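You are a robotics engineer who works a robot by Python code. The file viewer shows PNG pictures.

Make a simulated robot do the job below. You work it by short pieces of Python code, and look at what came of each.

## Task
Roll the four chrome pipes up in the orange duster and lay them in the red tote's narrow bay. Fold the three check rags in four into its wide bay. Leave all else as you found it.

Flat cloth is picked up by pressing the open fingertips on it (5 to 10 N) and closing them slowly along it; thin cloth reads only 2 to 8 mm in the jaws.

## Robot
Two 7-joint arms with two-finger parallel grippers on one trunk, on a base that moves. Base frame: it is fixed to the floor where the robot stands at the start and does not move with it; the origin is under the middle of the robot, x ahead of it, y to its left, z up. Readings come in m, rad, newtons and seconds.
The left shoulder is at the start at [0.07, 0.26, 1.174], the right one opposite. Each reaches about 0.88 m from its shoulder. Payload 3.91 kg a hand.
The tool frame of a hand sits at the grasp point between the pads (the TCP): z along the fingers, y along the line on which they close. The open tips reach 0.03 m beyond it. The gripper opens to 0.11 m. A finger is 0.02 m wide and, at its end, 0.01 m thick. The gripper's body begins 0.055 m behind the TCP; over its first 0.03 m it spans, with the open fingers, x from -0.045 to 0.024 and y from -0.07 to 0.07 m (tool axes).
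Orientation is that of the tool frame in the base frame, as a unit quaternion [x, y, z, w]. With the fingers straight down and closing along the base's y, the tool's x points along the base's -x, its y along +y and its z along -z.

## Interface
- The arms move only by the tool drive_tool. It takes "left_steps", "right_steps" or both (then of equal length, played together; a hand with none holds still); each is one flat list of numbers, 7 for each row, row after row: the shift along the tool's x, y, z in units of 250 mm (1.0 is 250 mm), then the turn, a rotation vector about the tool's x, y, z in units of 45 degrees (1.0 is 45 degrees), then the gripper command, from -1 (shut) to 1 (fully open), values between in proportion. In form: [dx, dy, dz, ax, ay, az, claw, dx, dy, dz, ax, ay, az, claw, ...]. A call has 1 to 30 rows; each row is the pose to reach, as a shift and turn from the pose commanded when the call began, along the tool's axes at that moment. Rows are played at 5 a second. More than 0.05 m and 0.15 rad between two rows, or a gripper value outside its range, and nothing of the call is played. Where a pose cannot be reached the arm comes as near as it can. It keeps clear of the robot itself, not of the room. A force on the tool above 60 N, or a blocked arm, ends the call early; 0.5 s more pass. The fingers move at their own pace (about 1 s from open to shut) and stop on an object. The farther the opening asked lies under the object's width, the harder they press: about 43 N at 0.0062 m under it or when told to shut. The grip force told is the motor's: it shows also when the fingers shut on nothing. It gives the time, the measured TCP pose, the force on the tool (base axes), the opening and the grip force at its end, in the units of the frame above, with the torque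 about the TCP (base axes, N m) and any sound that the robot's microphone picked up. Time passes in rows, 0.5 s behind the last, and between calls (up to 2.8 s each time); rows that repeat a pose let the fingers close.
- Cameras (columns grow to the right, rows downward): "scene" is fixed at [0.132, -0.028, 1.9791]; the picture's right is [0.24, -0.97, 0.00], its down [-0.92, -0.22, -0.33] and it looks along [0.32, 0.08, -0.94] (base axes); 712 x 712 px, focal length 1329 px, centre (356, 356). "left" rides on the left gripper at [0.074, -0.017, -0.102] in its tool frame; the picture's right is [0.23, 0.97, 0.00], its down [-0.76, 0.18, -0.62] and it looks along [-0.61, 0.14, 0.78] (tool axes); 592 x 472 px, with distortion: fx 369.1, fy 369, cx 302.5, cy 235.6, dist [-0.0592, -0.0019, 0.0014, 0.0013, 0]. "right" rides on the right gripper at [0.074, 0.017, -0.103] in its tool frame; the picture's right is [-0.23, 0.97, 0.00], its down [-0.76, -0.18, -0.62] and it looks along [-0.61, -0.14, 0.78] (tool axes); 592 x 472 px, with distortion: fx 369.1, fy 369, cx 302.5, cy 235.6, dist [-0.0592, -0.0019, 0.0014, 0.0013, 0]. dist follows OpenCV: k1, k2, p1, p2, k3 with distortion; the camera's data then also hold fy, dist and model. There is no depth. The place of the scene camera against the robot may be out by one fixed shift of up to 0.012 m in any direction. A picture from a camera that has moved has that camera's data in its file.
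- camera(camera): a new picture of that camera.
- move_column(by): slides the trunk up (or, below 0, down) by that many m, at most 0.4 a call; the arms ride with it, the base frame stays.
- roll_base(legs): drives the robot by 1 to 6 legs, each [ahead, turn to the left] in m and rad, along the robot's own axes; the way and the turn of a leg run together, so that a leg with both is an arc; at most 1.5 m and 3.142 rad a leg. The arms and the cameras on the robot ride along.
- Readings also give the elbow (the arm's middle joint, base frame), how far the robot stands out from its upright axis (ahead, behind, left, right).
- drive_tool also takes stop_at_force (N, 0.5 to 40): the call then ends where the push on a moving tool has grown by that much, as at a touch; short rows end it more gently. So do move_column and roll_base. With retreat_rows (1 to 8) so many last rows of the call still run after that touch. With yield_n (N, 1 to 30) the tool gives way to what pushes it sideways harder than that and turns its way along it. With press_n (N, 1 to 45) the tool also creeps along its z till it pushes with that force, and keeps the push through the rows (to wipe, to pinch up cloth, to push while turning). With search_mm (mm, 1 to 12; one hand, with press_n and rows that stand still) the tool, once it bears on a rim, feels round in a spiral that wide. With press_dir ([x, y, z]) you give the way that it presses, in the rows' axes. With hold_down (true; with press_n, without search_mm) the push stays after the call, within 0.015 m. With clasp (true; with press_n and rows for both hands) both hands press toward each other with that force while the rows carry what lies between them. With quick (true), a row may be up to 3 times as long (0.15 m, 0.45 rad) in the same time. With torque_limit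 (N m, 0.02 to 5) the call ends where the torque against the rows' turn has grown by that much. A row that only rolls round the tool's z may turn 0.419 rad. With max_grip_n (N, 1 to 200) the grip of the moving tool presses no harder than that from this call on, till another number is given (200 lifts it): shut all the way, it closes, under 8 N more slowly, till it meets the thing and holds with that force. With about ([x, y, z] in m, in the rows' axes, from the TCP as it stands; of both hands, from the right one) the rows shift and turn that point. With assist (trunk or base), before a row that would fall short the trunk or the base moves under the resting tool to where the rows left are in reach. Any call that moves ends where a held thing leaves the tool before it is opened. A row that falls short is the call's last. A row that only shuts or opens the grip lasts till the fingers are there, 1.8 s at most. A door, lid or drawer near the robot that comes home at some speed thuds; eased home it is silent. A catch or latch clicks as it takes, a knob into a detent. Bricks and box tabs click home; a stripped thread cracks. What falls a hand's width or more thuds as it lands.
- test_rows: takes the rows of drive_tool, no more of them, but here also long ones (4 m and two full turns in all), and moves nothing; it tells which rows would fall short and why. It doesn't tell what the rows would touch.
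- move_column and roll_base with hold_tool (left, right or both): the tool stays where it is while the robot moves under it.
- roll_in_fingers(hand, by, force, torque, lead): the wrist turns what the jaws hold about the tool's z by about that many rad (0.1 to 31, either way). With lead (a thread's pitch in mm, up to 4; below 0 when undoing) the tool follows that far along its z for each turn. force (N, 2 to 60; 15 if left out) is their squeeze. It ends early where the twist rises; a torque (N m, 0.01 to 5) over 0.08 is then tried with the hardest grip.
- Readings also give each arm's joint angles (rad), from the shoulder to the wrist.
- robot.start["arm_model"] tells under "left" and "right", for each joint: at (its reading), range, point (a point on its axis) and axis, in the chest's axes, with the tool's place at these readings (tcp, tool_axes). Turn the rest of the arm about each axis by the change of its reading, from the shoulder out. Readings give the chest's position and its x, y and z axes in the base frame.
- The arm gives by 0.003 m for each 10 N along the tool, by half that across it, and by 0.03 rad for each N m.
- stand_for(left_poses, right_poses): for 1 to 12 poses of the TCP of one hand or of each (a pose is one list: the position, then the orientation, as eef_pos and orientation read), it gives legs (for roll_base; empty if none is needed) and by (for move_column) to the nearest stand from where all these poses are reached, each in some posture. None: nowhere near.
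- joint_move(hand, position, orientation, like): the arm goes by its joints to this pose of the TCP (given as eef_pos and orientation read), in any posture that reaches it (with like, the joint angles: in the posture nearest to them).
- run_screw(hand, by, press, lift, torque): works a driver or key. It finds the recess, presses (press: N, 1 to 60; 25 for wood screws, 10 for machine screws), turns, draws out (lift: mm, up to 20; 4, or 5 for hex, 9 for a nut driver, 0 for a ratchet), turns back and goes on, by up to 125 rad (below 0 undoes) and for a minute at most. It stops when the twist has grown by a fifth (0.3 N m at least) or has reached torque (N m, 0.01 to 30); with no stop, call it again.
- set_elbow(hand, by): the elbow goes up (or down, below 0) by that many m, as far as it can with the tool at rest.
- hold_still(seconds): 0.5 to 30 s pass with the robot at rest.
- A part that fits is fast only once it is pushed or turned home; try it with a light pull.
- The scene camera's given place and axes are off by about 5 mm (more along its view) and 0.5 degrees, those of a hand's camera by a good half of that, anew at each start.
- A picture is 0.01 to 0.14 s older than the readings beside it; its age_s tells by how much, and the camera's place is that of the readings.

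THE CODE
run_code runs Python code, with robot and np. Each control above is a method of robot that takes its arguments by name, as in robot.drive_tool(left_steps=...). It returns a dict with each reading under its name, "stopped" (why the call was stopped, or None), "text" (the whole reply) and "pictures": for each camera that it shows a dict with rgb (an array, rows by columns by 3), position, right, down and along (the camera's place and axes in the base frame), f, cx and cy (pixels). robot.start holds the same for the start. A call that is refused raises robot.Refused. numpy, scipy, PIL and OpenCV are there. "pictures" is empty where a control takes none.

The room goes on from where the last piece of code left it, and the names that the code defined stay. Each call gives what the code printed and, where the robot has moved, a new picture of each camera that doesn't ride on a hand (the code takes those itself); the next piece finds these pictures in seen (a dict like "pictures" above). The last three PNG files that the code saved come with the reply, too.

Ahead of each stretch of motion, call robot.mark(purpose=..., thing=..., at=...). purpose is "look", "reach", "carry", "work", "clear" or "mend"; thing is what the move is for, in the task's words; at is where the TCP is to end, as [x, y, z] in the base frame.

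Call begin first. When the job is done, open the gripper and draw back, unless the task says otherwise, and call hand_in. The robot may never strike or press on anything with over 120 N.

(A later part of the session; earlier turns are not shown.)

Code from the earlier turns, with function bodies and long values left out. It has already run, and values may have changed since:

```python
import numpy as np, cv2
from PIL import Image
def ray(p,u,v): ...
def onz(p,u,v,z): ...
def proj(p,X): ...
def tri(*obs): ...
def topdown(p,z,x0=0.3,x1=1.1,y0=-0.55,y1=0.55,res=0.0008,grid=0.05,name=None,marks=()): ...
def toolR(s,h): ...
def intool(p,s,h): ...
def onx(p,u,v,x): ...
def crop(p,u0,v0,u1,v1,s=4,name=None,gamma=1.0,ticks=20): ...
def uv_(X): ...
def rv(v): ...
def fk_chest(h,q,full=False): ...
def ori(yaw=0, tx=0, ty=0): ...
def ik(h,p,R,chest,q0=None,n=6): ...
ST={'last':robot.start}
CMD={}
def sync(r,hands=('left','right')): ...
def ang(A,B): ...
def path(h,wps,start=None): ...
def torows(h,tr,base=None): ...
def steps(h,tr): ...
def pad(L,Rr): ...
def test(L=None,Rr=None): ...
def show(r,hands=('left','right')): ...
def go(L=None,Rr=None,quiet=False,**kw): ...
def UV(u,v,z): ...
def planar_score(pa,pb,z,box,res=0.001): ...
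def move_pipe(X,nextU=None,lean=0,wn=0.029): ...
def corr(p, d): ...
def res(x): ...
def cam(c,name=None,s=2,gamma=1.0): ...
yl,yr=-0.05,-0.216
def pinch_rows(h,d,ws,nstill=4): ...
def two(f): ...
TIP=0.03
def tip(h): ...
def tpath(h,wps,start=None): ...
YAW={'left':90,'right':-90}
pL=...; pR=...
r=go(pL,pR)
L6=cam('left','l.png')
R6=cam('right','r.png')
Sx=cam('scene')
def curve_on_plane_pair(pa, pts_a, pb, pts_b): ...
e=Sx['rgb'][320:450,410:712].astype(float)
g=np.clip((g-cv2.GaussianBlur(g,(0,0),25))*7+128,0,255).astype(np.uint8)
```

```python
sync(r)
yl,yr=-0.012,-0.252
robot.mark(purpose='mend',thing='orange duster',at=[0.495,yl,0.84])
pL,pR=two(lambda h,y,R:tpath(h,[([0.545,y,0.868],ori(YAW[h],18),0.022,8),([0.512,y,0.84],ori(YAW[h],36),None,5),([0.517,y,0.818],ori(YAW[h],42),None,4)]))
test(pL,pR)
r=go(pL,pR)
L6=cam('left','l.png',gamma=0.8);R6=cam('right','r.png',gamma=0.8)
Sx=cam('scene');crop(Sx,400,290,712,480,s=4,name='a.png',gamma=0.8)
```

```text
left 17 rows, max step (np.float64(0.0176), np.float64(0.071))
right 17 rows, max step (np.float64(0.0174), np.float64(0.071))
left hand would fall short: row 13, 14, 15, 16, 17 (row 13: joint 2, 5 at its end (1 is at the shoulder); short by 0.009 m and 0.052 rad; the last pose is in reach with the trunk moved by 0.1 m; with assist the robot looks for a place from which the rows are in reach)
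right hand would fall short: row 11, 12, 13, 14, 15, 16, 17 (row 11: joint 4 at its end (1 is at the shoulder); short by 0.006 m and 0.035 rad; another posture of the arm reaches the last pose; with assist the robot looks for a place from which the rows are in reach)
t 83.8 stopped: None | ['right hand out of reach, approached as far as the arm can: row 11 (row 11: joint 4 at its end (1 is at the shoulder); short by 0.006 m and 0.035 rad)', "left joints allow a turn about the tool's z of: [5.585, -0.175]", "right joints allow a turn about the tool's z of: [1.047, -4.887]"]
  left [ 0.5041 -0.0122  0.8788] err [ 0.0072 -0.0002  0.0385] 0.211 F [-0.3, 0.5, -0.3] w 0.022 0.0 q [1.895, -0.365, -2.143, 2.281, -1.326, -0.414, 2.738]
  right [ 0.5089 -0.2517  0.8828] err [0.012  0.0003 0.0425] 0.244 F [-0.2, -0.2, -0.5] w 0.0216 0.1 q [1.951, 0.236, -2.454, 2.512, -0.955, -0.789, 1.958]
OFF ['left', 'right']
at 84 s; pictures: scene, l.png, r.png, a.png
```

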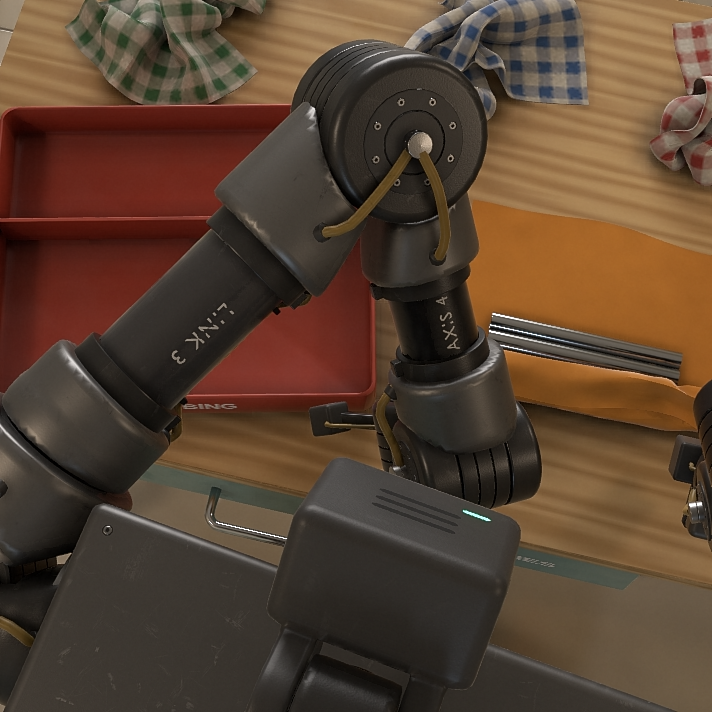

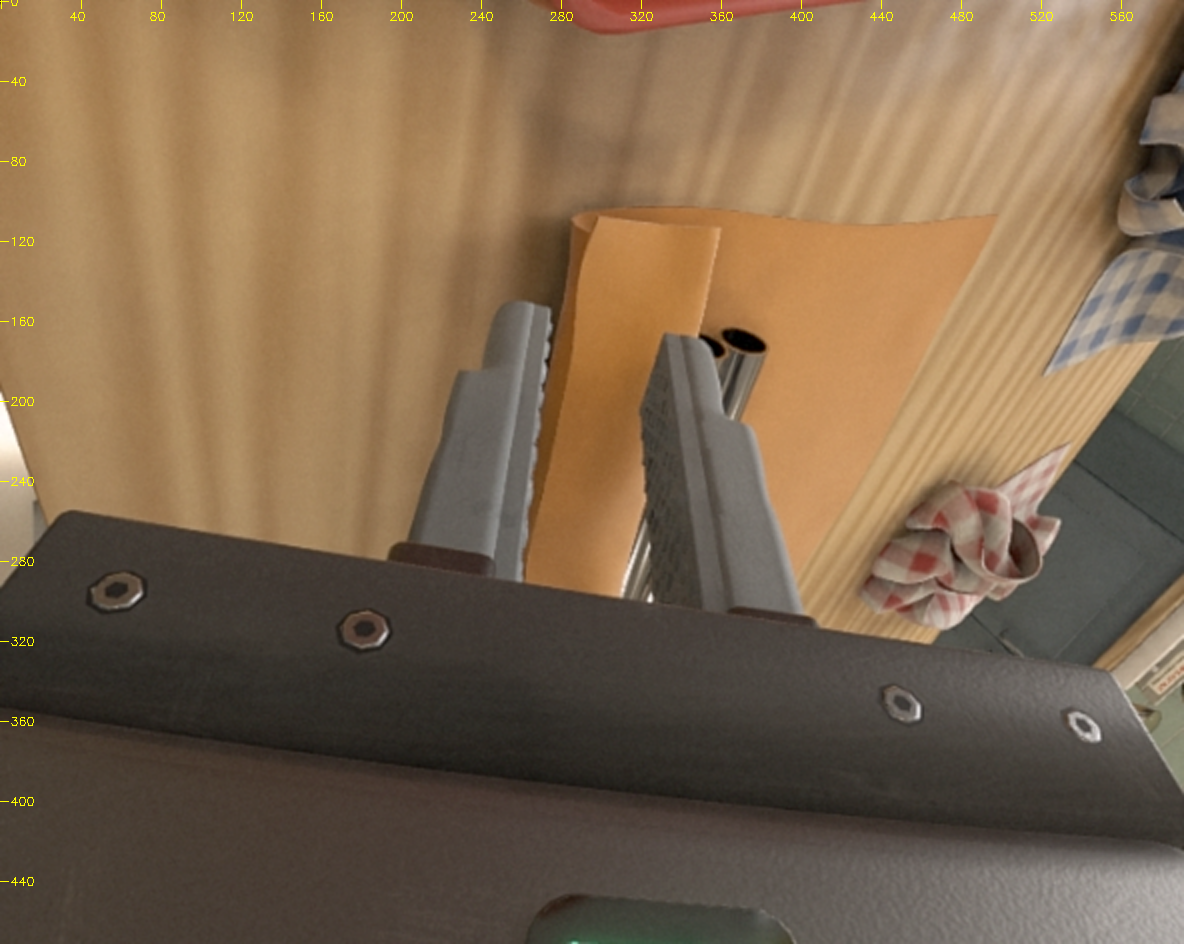

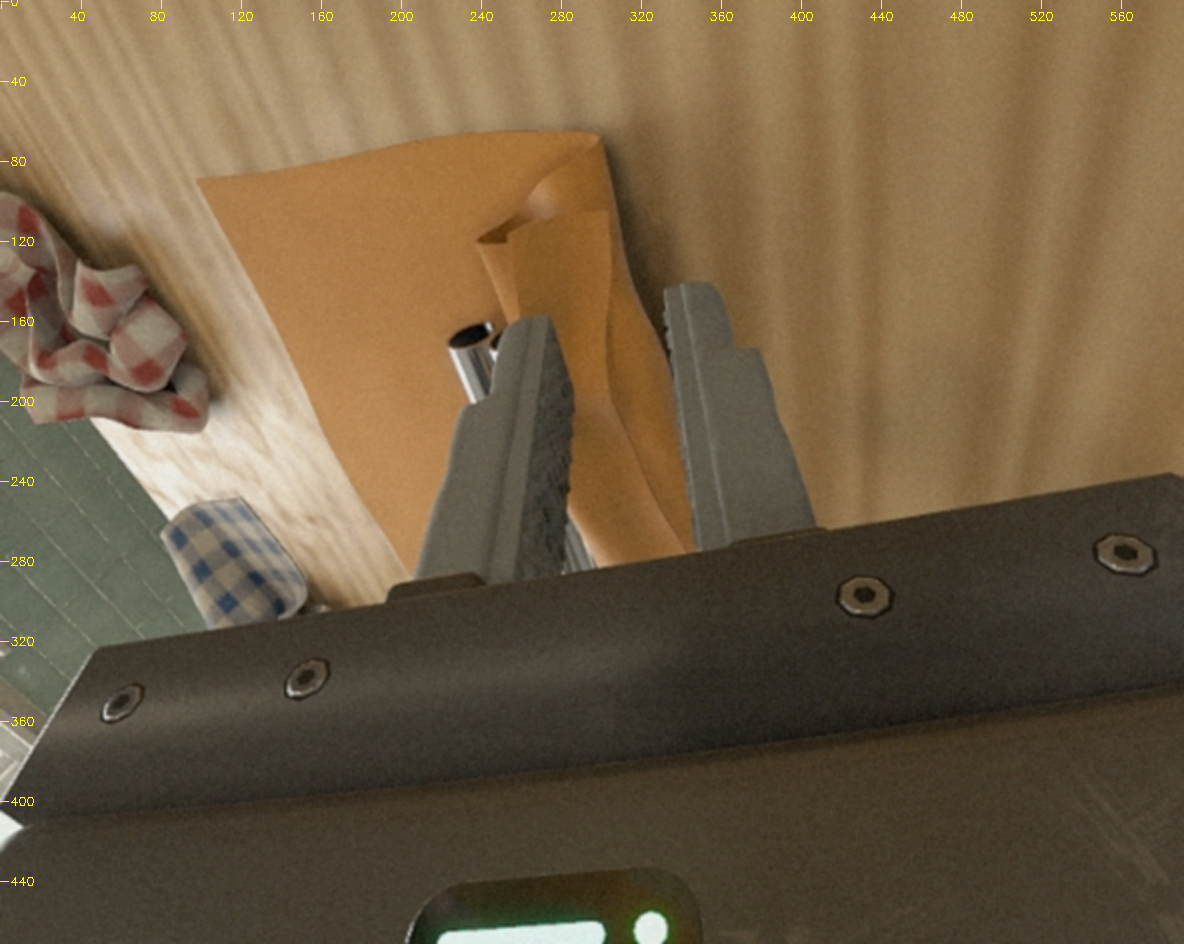

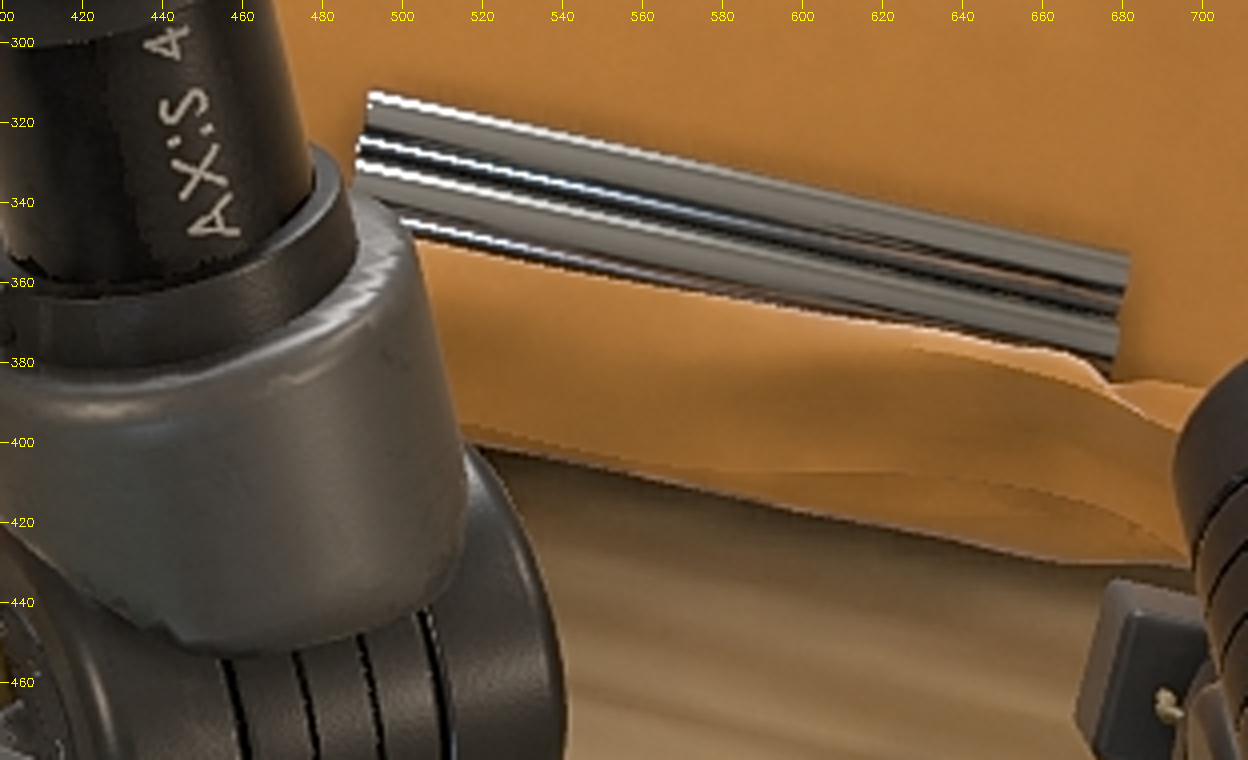

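```python
HIST=[('L',L6),('R',R6)]
print('L corner',tri((L6,299,107.5),(Sx,426,378)),'crease end',tri((L6,359,113.5),(Sx,439,339.5)),'fold end',tri((L6,286,109),(Sx,434,381.5)))
edgeS=[(426,378),(460,385),(490,392),(530,398),(570,406),(600,407.5),(640,408),(670,413),(685,422),(700,430),(711,434)]
print('edge L');curve_on_plane_pair(L6,[(293,125),(288,160),(279,210),(267,280)],Sx,edgeS)
print('edge R');curve_on_plane_pair(R6,[(304,110),(305,140),(302,170),(306,200),(320,235),(343,272)],Sx,edgeS)
print('fold R');curve_on_plane_pair(R6,[(303,85),(309,115),(316,140),(330,165)],Sx,[(600,417),(640,425),(665,430),(695,430.5),(711,434)])
for z in(0.81,0.815,0.82,0.825): print(z,onz(R6,303.5,105,z))
crop(L6,250,80,400,220,s=7,name='b.png',gamma=0.9,ticks=10);crop(R6,210,50,360,210,s=7,name='c.png',gamma=0.9,ticks=10)
def chest():
    r=ST['last'];return np.array(r['chest position']),np.arctan2(r['chest axes'][0][1],r['chest axes'][0][0])
for dz in(0,0.1,0.18):
    c=chest();c=(c[0]+[0,0,dz],c[1]);print(dz)
    for h,y in(('left',-0.012),('right',-0.252),('left',-0.10),('right',-0.17)):
        for x,tx in((0.53,30),(0.53,45),(0.63,-30),(0.58,-45),(0.58,45)):
            R=ori(YAW[h],tx);e,q=ik(h,np.array([x,y,0.815])-TIP*R[:,2],R,c,q0=ST['last'][h+'_joint angles'],n=1);print('  ',h,y,x,tx,round(e,3),q.round(2))
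```

```text
L corner (array([0.5324, 0.0063, 0.8195]), [0.0002, 0.0002]) crease end (array([0.5732, 0.0027, 0.8162]), [0.0005, 0.0005]) fold end (array([ 0.5364, -0.0013,  0.803 ]), [0.0003, 0.0003])
edge L
(293, 125) [ 0.5342 -0.0045  0.815 ] 0.3
(288, 160) [ 0.5332 -0.0216  0.819 ] 0.3
(279, 210) [ 0.5323 -0.0503  0.8225] 0.2
(267, 280) [ 0.5365 -0.1083  0.821 ] 0.2
edge R
(304, 110) [ 0.5463 -0.2586  0.813 ] 2.4
(305, 140) [ 0.5388 -0.251   0.83  ] 0.1
(302, 170) [ 0.5329 -0.2452  0.847 ] 0.1
(306, 200) [ 0.5505 -0.2119  0.8255] 0.2
(320, 235) [ 0.5487 -0.185   0.8235] 0.2
(343, 272) [ 0.5423 -0.1488  0.8175] 0.2
fold R
(303, 85) [ 0.5547 -0.2651  0.795 ] 5.8
(309, 115) [ 0.5441 -0.256   0.813 ] 0.2
(316, 140) [ 0.5439 -0.2417  0.812 ] 0.1
(330, 165) [ 0.5413 -0.2241  0.8075] 0.1
0.81 [ 0.5478 -0.26    0.81  ]
0.815 [ 0.5447 -0.262   0.815 ]
0.82 [ 0.5415 -0.264   0.82  ]
0.825 [ 0.5384 -0.266   0.825 ]
0
   left -0.012 0.53 30 0.0 [ 1.78 -0.35 -2.22  2.19 -1.33 -0.5   2.67]
   left -0.012 0.53 45 0.202 [ 1.72 -0.38 -2.25  2.23 -1.45 -0.63  2.8 ]
   left -0.012 0.63 -30 0.0 [ 1.67 -0.15 -2.38  0.99 -1.05  1.01  1.27]
   left -0.012 0.58 -45 0.0 [ 1.65 -0.19 -2.55  1.03 -0.79  1.3   1.44]
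   left -0.012 0.58 45 0.073 [ 1.72 -0.38 -2.32  2.11 -1.45 -0.67  2.74]
   right -0.252 0.53 30 0.0 [ 1.79  0.26 -2.43  2.43 -1.03 -0.91  1.93]
   right -0.252 0.53 45 0.0 [ 1.33  0.73 -2.28  2.46  0.23 -1.51  0.21]
   right -0.252 0.63 -30 0.0 [ 1.68 -0.02 -2.55  0.96 -1.19  1.02  0.76]
   right -0.252 0.58 -45 0.081 [ 1.6  -0.05 -2.55  0.9  -1.45  1.12  0.53]
   right -0.252 0.58 45 0.0 [ 1.71  0.12 -2.55  2.34 -1.2  -1.21  2.22]
   left -0.1 0.53 30 0.037 [ 1.66 -0.38 -2.02  1.9  -1.45 -0.43  2.44]
   left -0.1 0.53 45 0.259 [ 1.64 -0.38 -2.08  1.98 -1.45 -0.61  2.51]
   left -0.1 0.63 -30 0.028 [ 1.62 -0.38 -2.55  0.73 -0.86  1.22  1.45]
   left -0.1 0.58 -45 0.059 [ 1.58 -0.36 -2.55  0.77 -0.77  1.4   1.53]
   left -0.1 0.58 45 0.138 [ 1.64 -0.38 -2.13  1.85 -1.45 -0.63  2.43]
   right -0.17 0.53 30 0.0 [ 1.78 -0.06 -2.36  2.37 -1.19 -0.79  2.31]
   right -0.17 0.53 45 0.113 [ 1.73 -0.34 -2.55  2.42 -1.45 -0.95  2.86]
   right -0.17 0.63 -30 0.0 [ 1.67 -0.17 -2.55  0.93 -1.11  1.09  0.93]
   right -0.17 0.58 -45 0.079 [ 1.59 -0.19 -2.55  0.86 -1.38  1.21  0.68]
   right -0.17 0.58 45 0.0 [ 1.7  -0.23 -2.52  2.28 -1.45 -1.02  2.68]
0.1
   left -0.012 0.53 30 0.0 [ 1.41 -0.26 -2.26  1.94 -1.45 -0.74  2.49]
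   left -0.012 0.53 45 0.169 [ 1.42 -0.38 -2.43  1.96 -1.45 -0.84  2.7 ]
   left -0.012 0.63 -30 0.0 [ 1.41 -0.26 -2.55  0.65 -1.01  1.07  1.17]
   left -0.012 0.58 -45 0.075 [ 1.37 -0.24 -2.55  0.69 -1.01  1.22  1.17]
   left -0.012 0.58 45 0.039 [ 1.42 -0.38 -2.47  1.83 -1.45 -0.85  2.64]
   right -0.252 0.53 30 0.0 [ 1.38  0.48 -2.23  2.19 -0.94 -1.07  1.44]
   right -0.252 0.53 45 0.0 [ 1.4   0.28 -2.55  2.2  -0.78 -1.46  1.64]
   right -0.252 0.63 -30 0.036 [ 1.39 -0.1  -2.55  0.57 -1.28  0.97  0.56]
   right -0.252 0.58 -45 0.147 [ 1.37 -0.08 -2.55  0.65 -1.37  1.03  0.51]
   right -0.252 0.58 45 0.0 [ 1.26  0.6  -2.39  2.09  0.35 -1.27  0.24]
   left -0.1 0.53 30 0.004 [ 1.36 -0.38 -2.14  1.66 -1.45 -0.66  2.3 ]
   left -0.1 0.53 45 0.203 [ 1.32 -0.38 -2.22  1.72 -1.45 -0.87  2.38]
   left -0.1 0.63 -30 0.122 [ 1.39 -0.38 -2.55  0.55 -0.84  1.06  1.38]
   left -0.1 0.58 -45 0.175 [ 1.35 -0.36 -2.55  0.58 -0.79  1.24  1.45]
   left -0.1 0.58 45 0.08 [ 1.32 -0.38 -2.22  1.57 -1.45 -0.87  2.29]
   right -0.17 0.53 30 0.0 [ 1.36  0.15 -2.18  2.12 -1.33 -1.    1.97]
   right -0.17 0.53 45 0.0 [ 1.01  0.47 -1.99  2.15 -0.45 -1.56  0.74]
   right -0.17 0.63 -30 0.052 [ 1.39 -0.22 -2.55  0.58 -1.2   1.    0.75]
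   right -0.17 0.58 -45 0.155 [ 1.38 -0.2  -2.55  0.67 -1.25  1.09  0.73]
   right -0.17 0.58 45 0.0 [ 1.08  0.32 -1.87  1.99 -1.36 -1.39  1.59]
0.18
   left -0.012 0.53 30 0.0 [ 1.12 -0.12 -2.15  1.68 -1.4  -0.97  2.12]
   left -0.012 0.53 45 0.071 [ 1.16 -0.38 -2.53  1.65 -1.45 -0.99  2.59]
   left -0.012 0.63 -30 0.106 [ 1.22 -0.27 -2.55  0.46 -0.92  0.96  1.15]
   left -0.012 0.58 -45 0.189 [ 1.2  -0.24 -2.55  0.53 -0.89  1.11  1.19]
   left -0.012 0.58 45 0.0 [ 1.09 -0.19 -2.28  1.52 -1.45 -1.16  2.24]
   right -0.252 0.53 30 0.0 [ 1.1   0.6  -2.11  1.97 -0.44 -1.09  0.77]
   right -0.252 0.53 45 0.091 [ 1.13  0.1  -2.55  1.86 -1.45 -1.49  2.35]
   right -0.252 0.63 -30 0.131 [ 1.24 -0.1  -2.55  0.46 -1.08  0.88  0.65]
   right -0.252 0.58 -45 0.245 [ 1.22 -0.08 -2.55  0.52 -1.17  0.95  0.61]
   right -0.252 0.58 45 0.0 [ 1.03  0.56 -2.33  1.84  0.56 -1.13  0.03]
   left -0.1 0.53 30 0.0 [ 1.06 -0.28 -2.04  1.4  -1.37 -0.92  1.94]
   left -0.1 0.53 45 0.063 [ 1.02 -0.38 -2.24  1.36 -1.45 -1.1   2.18]
   left -0.1 0.63 -30 0.24 [ 1.2  -0.38 -2.55  0.4  -0.77  0.92  1.35]
   left -0.1 0.58 -45 0.304 [ 1.17 -0.35 -2.55  0.44 -0.71  1.09  1.43]
   left -0.1 0.58 45 0.0 [ 0.96 -0.25 -2.    1.26 -1.3  -1.26  1.77]
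   right -0.17 0.53 30 0.0 [ 1.13  0.29 -2.12  1.9  -0.91 -1.12  1.35]
   right -0.17 0.53 45 0.0 [ 1.17  0.19 -2.52  1.91 -0.13 -1.44  0.98]
   right -0.17 0.63 -30 0.152 [ 1.23 -0.21 -2.55  0.46 -1.03  0.89  0.81]
   right -0.17 0.58 -45 0.258 [ 1.22 -0.19 -2.55  0.53 -1.09  0.98  0.8 ]
   right -0.17 0.58 45 0.0 [ 1.14  0.29 -2.38  1.81  0.03 -1.31  0.67]
at 84 s; pictures: b.png, c.png
```

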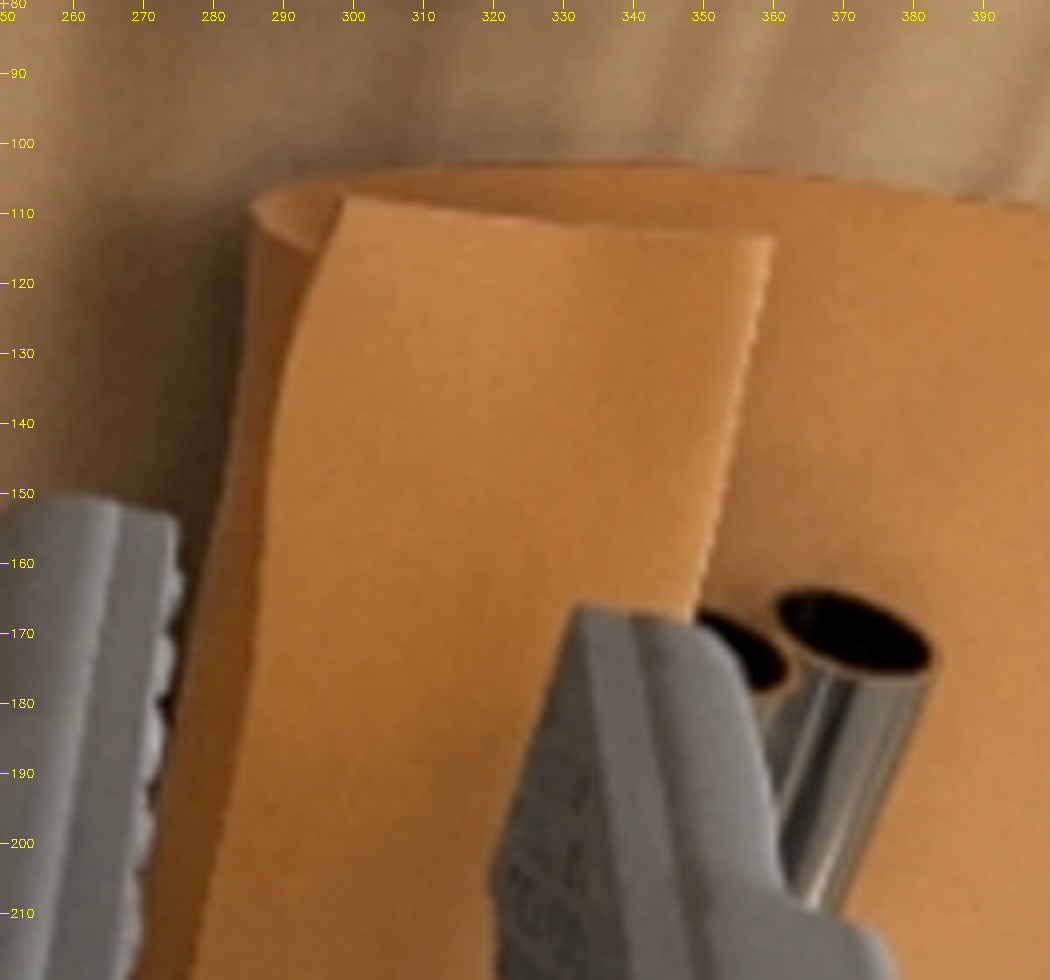

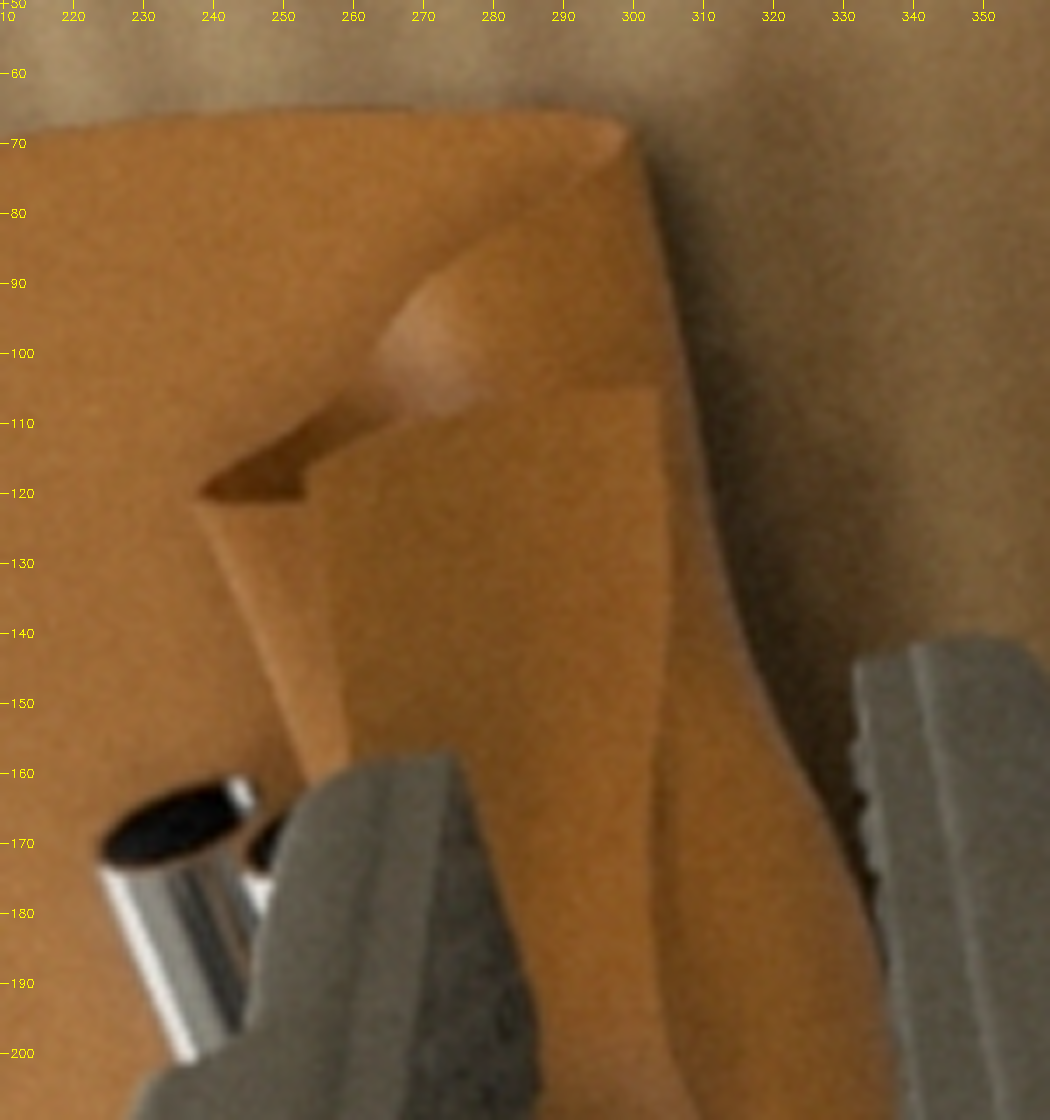

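```python
_go=go
def go(L=None,Rr=None,force=False,**kw):
    if not force:
        L2_,R2_=pad(L,Rr);a={}
        for h,t in(('left',L2_),('right',R2_)):
            if t:
                s_=steps(h,t);assert kw.get('quick') or (s_[0]<=0.05 and s_[1]<=0.1501),(h,s_)
                idx=np.unique(np.round(np.linspace(0,len(t)-1,min(30,len(t)))).astype(int))
                a[h+'_steps']=torows(h,[t[i] for i in idx])
        txt=robot.test_rows(**a)['text']
        assert txt.startswith('every row is in reach'),txt
    return _go(L,Rr,**kw)
def rear(h,x,y,z,tx,w,n):
    c=np.array([np.cos(np.radians(tx)),0,np.sin(np.radians(tx))])
    return (np.array([x,y,z])+c*w/2,ori(YAW[h],tx),w,n)
yl,yr=-0.014,-0.248
pL=tpath('left',[rear('left',0.522,yl,0.826,26,0.04,4),rear('left',0.526,yl,0.8125,26,0.04,3),rear('left',0.542,yl,0.8125,26,0.04,5),rear('left',0.551,yl,0.823,26,0.04,4)])
pR=tpath('right',[rear('right',0.526,yr,0.826,26,0.04,4),rear('right',0.533,yr,0.811,26,0.04,3),rear('right',0.551,yr,0.8115,26,0.04,5),rear('right',0.559,yr,0.823,26,0.04,4)])
robot.mark(purpose='mend',thing='orange duster',at=list(pL[-1][0]))
r=go(pL,pR)
L6=cam('left');R6=cam('right');HIST+=[('L',L6),('R',R6)]
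crop(L6,170,20,450,280,s=4,name='l.png',gamma=0.8);crop(R6,160,10,440,270,s=4,name='r.png',gamma=0.8)
Sx=cam('scene');crop(Sx,400,290,712,480,s=4,name='a.png',gamma=0.8)
```

```text
t 87.4 stopped: None | ["left joints allow a turn about the tool's z of: [5.411, -0.524]", "right joints allow a turn about the tool's z of: [1.222, -4.538]"]
  left [ 0.5563 -0.0134  0.8586] err [ 0.0005  0.0006 -0.0001] 0.004 F [-0.7, 0.1, -0.4] w 0.04 0.2 q [1.827, -0.183, -2.164, 2.105, -1.211, -0.415, 2.37]
  right [ 0.5645 -0.2483  0.8583] err [ 0.0007 -0.0003 -0.0004] 0.003 F [-0.8, 0.2, -0.4] w 0.0396 0.1 q [1.759, 0.445, -2.169, 2.272, -1.086, -0.641, 1.63]
at 87 s; pictures: scene, l.png, r.png, a.png
```

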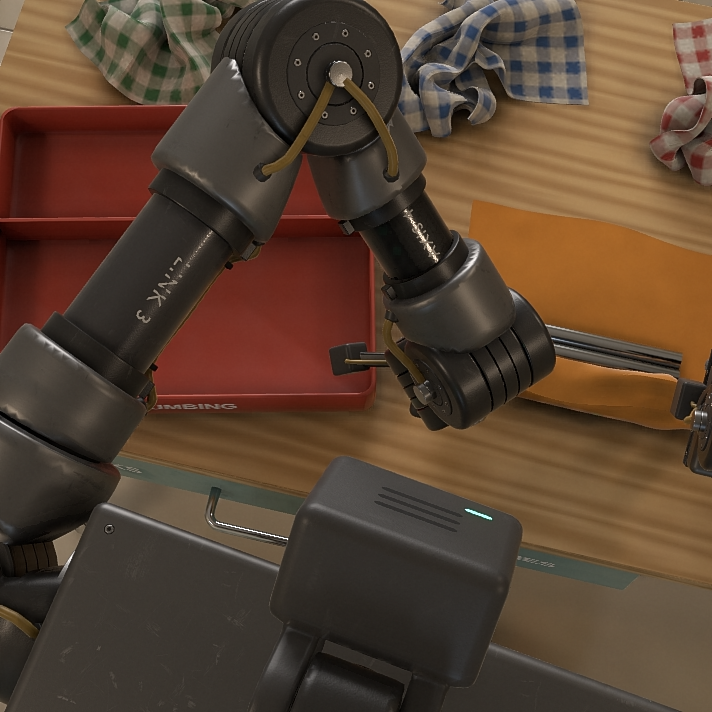

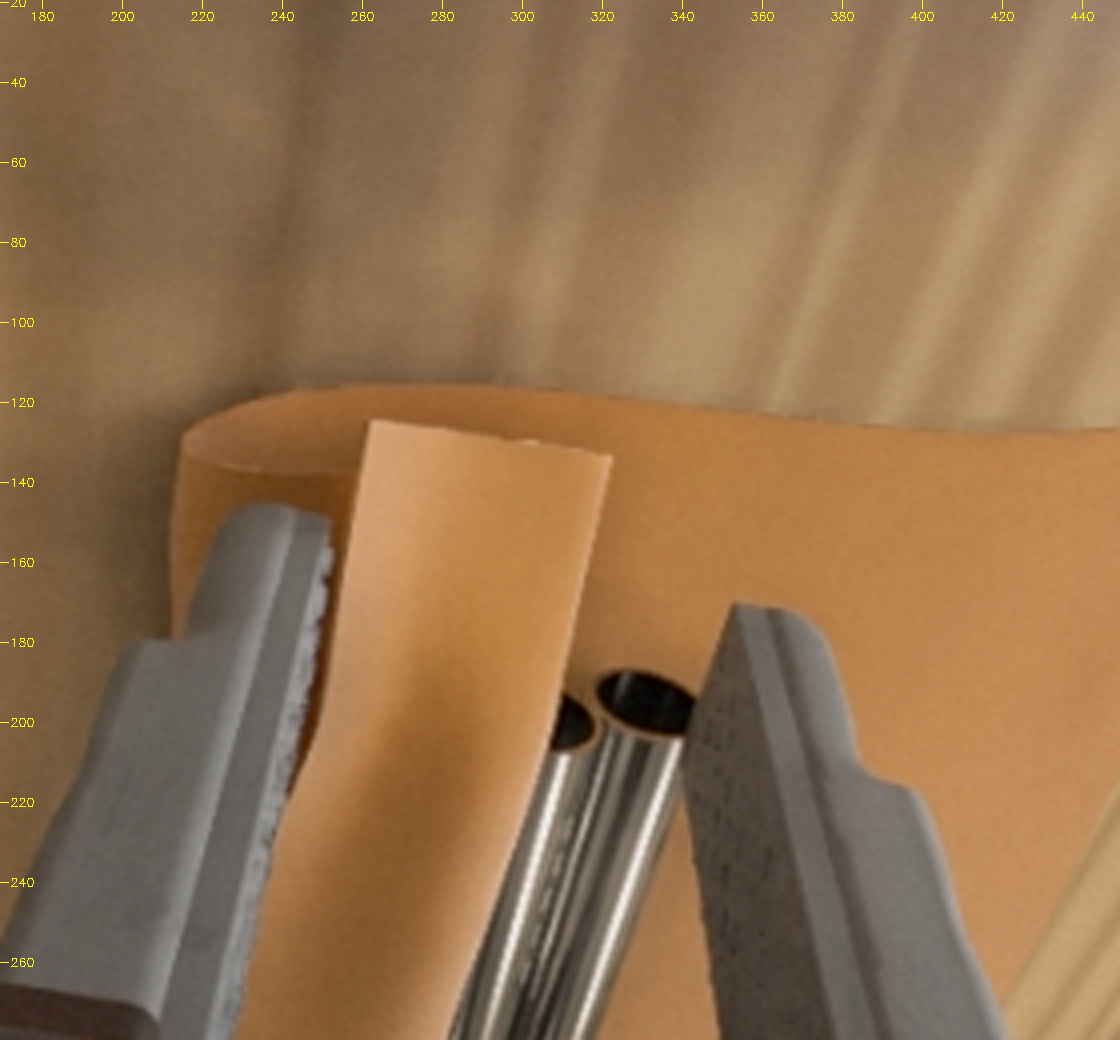

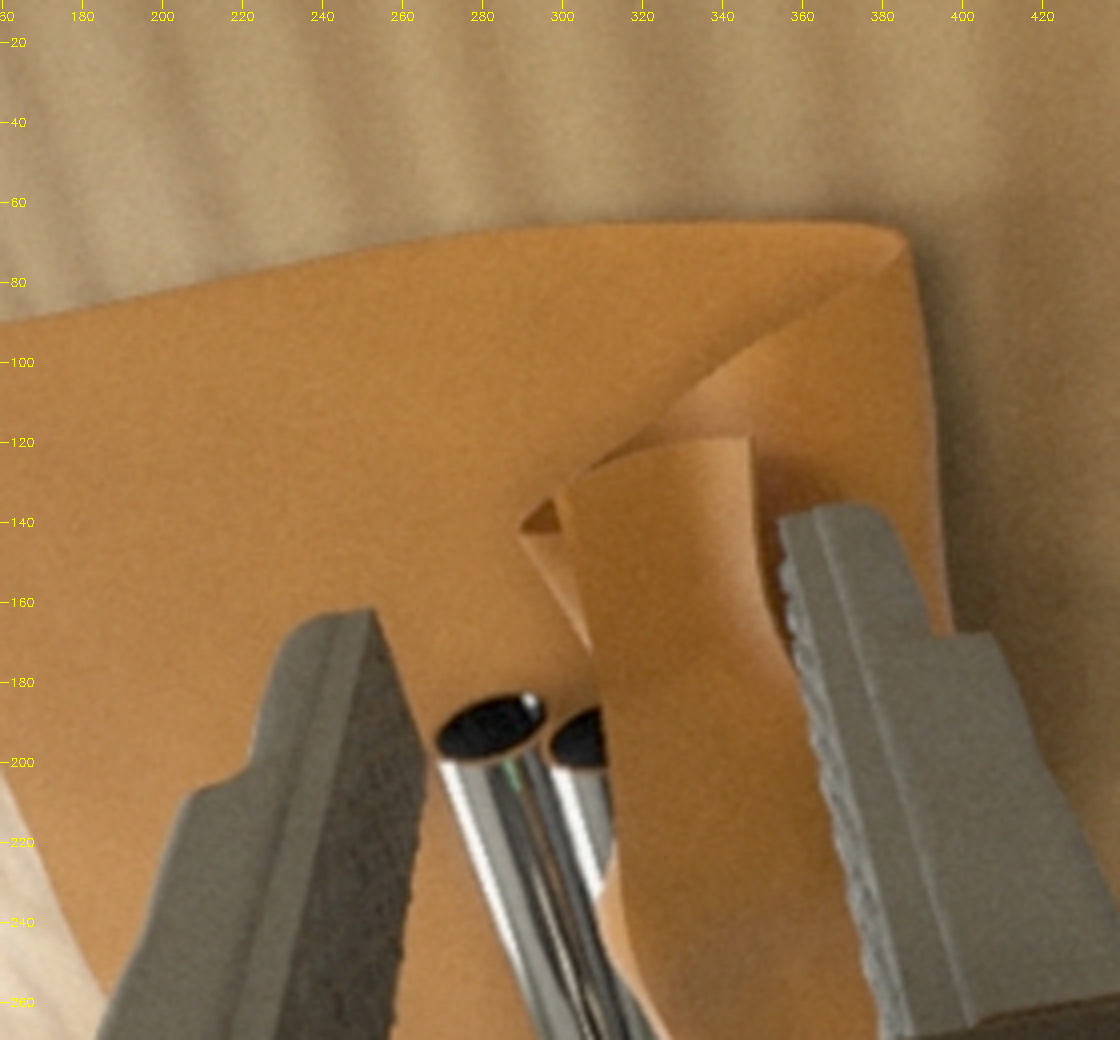

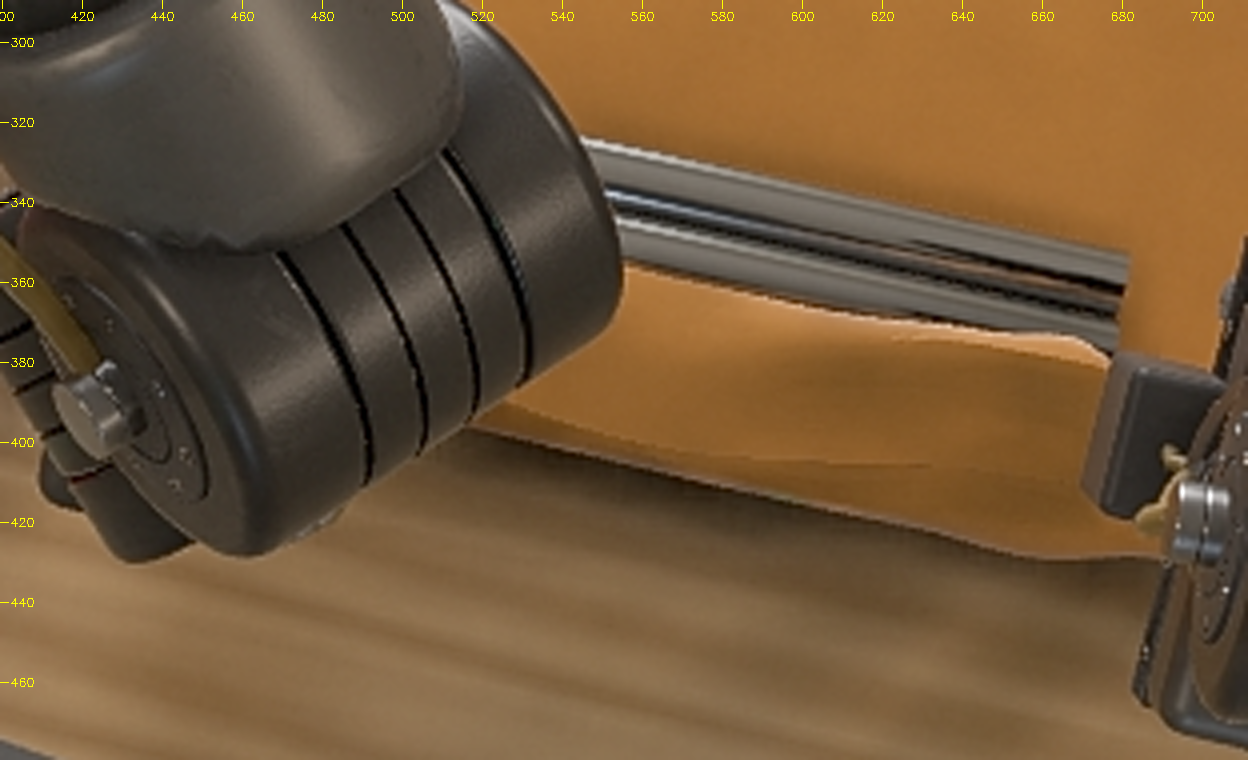

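```python
pL=tpath('left',[rear('left',0.560,yl,0.8205,26,0.034,3),rear('left',0.564,yl,0.8205,24,0.0,5),rear('left',0.564,yl,0.8205,24,0.0,1)])
pR=tpath('right',[rear('right',0.568,yr,0.8205,26,0.034,3),rear('right',0.572,yr,0.8205,24,0.0,5),rear('right',0.572,yr,0.8205,24,0.0,1)])
r=go(pL,pR)
L6=cam('left');R6=cam('right');HIST+=[('L',L6),('R',R6)]
crop(L6,170,20,450,280,s=4,name='l.png',gamma=0.8);crop(R6,160,10,440,270,s=4,name='r.png',gamma=0.8)
```

```text
t 89.2 stopped: None | ["left joints allow a turn about the tool's z of: [5.236, -0.698]", "right joints allow a turn about the tool's z of: [1.396, -4.538]"]
  left [ 0.552  -0.0135  0.8478] err [ 0.0002  0.0005 -0.0001] 0.004 F [-0.5, 0.0, -0.3] w 0.0016 25.2 q [1.798, -0.171, -2.166, 2.089, -1.194, -0.408, 2.337]
  right [ 0.5599 -0.248   0.8472] err [ 0.0001  0.     -0.0007] 0.0 F [-0.3, 0.0, -0.3] w 0.0018 31.1 q [1.733, 0.449, -2.168, 2.253, -1.077, -0.621, 1.607]
at 89 s; pictures: scene, l.png, r.png
```

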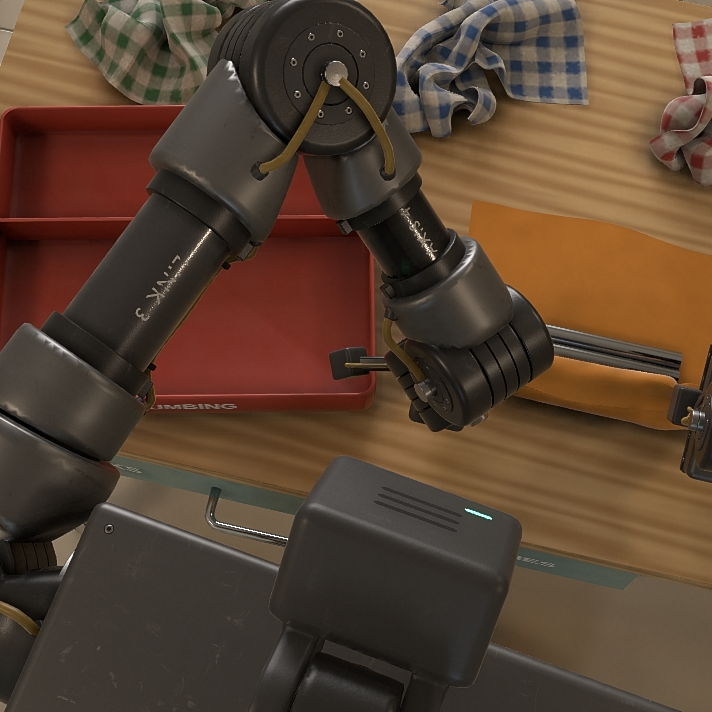

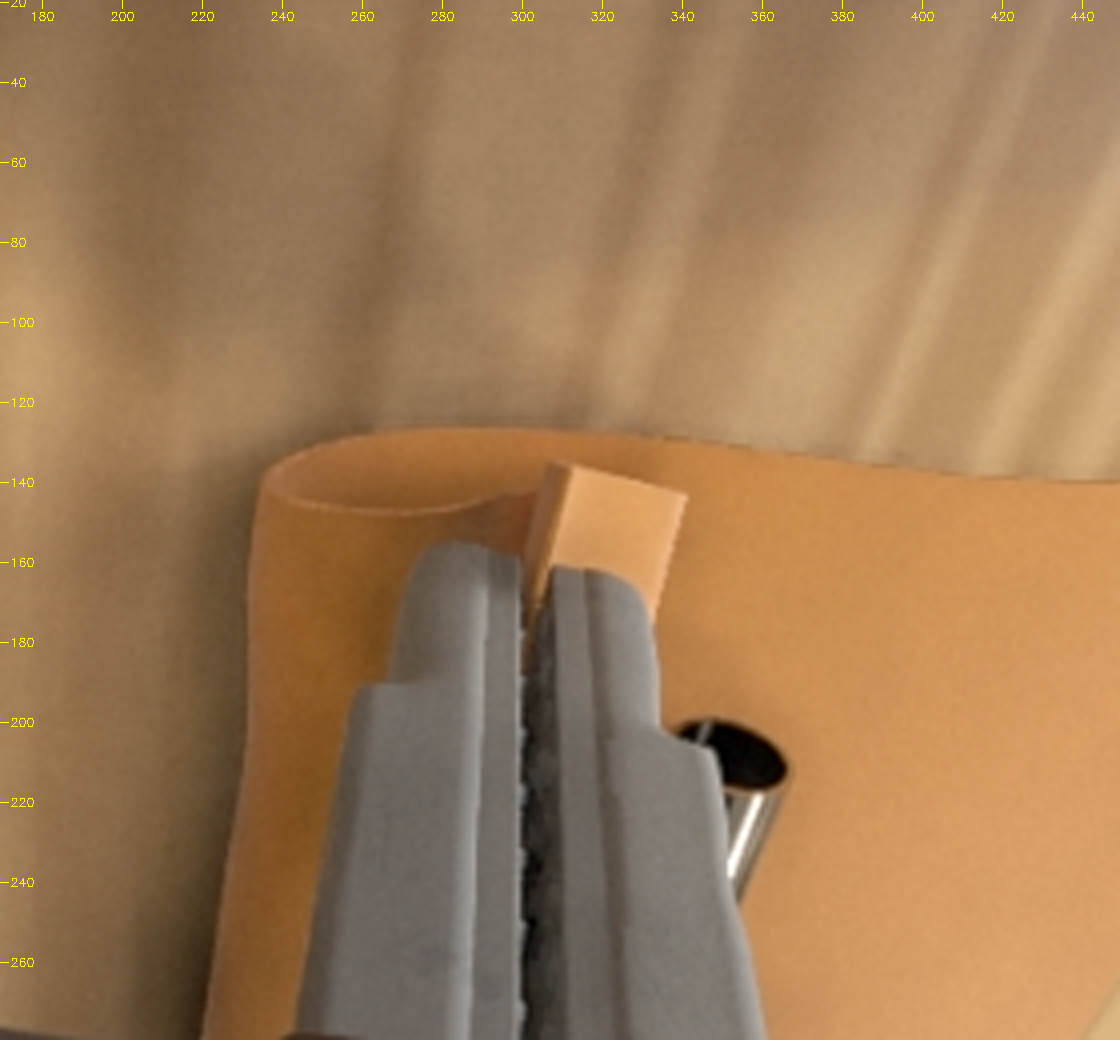

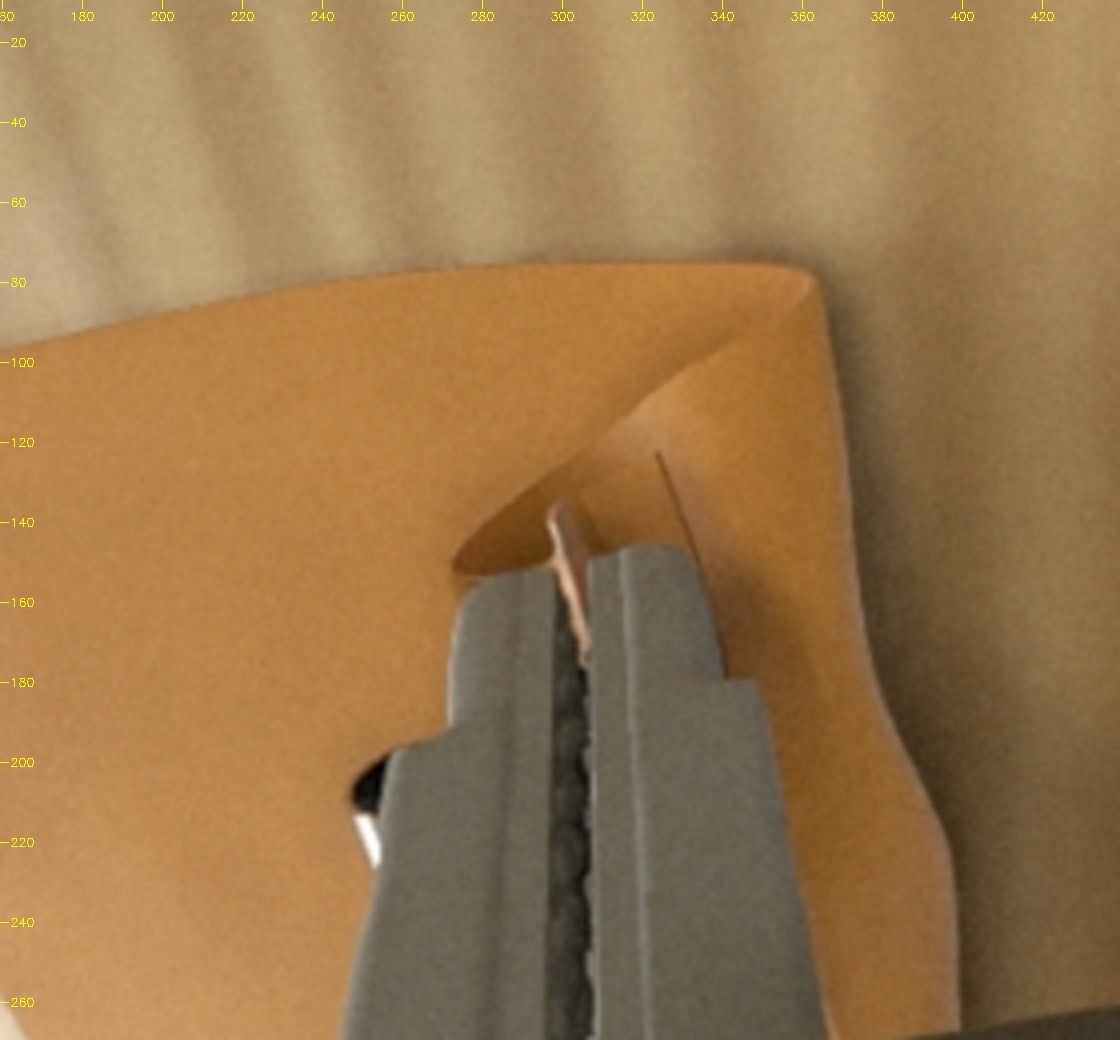

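```python
robot.mark(purpose='work',thing='orange duster',at=[0.637,-0.01,0.846])
pL=tpath('left',[([0.582,-0.011,0.846],ori(90,8),0,6),([0.611,-0.010,0.838],ori(90,-14),0,5),([0.622,-0.010,0.819],ori(90,-26),0,5)])
pR=tpath('right',[([0.586,-0.251,0.846],ori(-90,8),0,6),([0.613,-0.252,0.838],ori(-90,-14),0,5),([0.624,-0.252,0.819],ori(-90,-26),0,5)])
r=go(pL,pR)
L6=cam('left','l.png',gamma=0.8);R6=cam('right','r.png',gamma=0.8);HIST+=[('L',L6),('R',R6)]
Sx=cam('scene');crop(Sx,400,190,712,460,s=4,name='a.png',gamma=0.8)
```

```text
t 92.9 stopped: None | ["left joints allow a turn about the tool's z of: [4.538, -1.92]", "right joints allow a turn about the tool's z of: [2.269, -4.014]"]
  left [ 0.6352 -0.0099  0.8463] err [0.     0.0001 0.0003] 0.004 F [-0.6, -0.1, -0.1] w 0.0016 24.9 q [1.686, -0.073, -2.239, 1.15, -1.087, 0.81, 1.339]
  right [ 0.6373 -0.2523  0.8453] err [ 0.0001 -0.0003 -0.0007] 0.003 F [-0.4, 0.7, -0.2] w 0.0018 25.8 q [1.689, 0.098, -2.325, 1.114, -1.26, 0.775, 0.815]
at 93 s; pictures: scene, l.png, r.png, a.png
```

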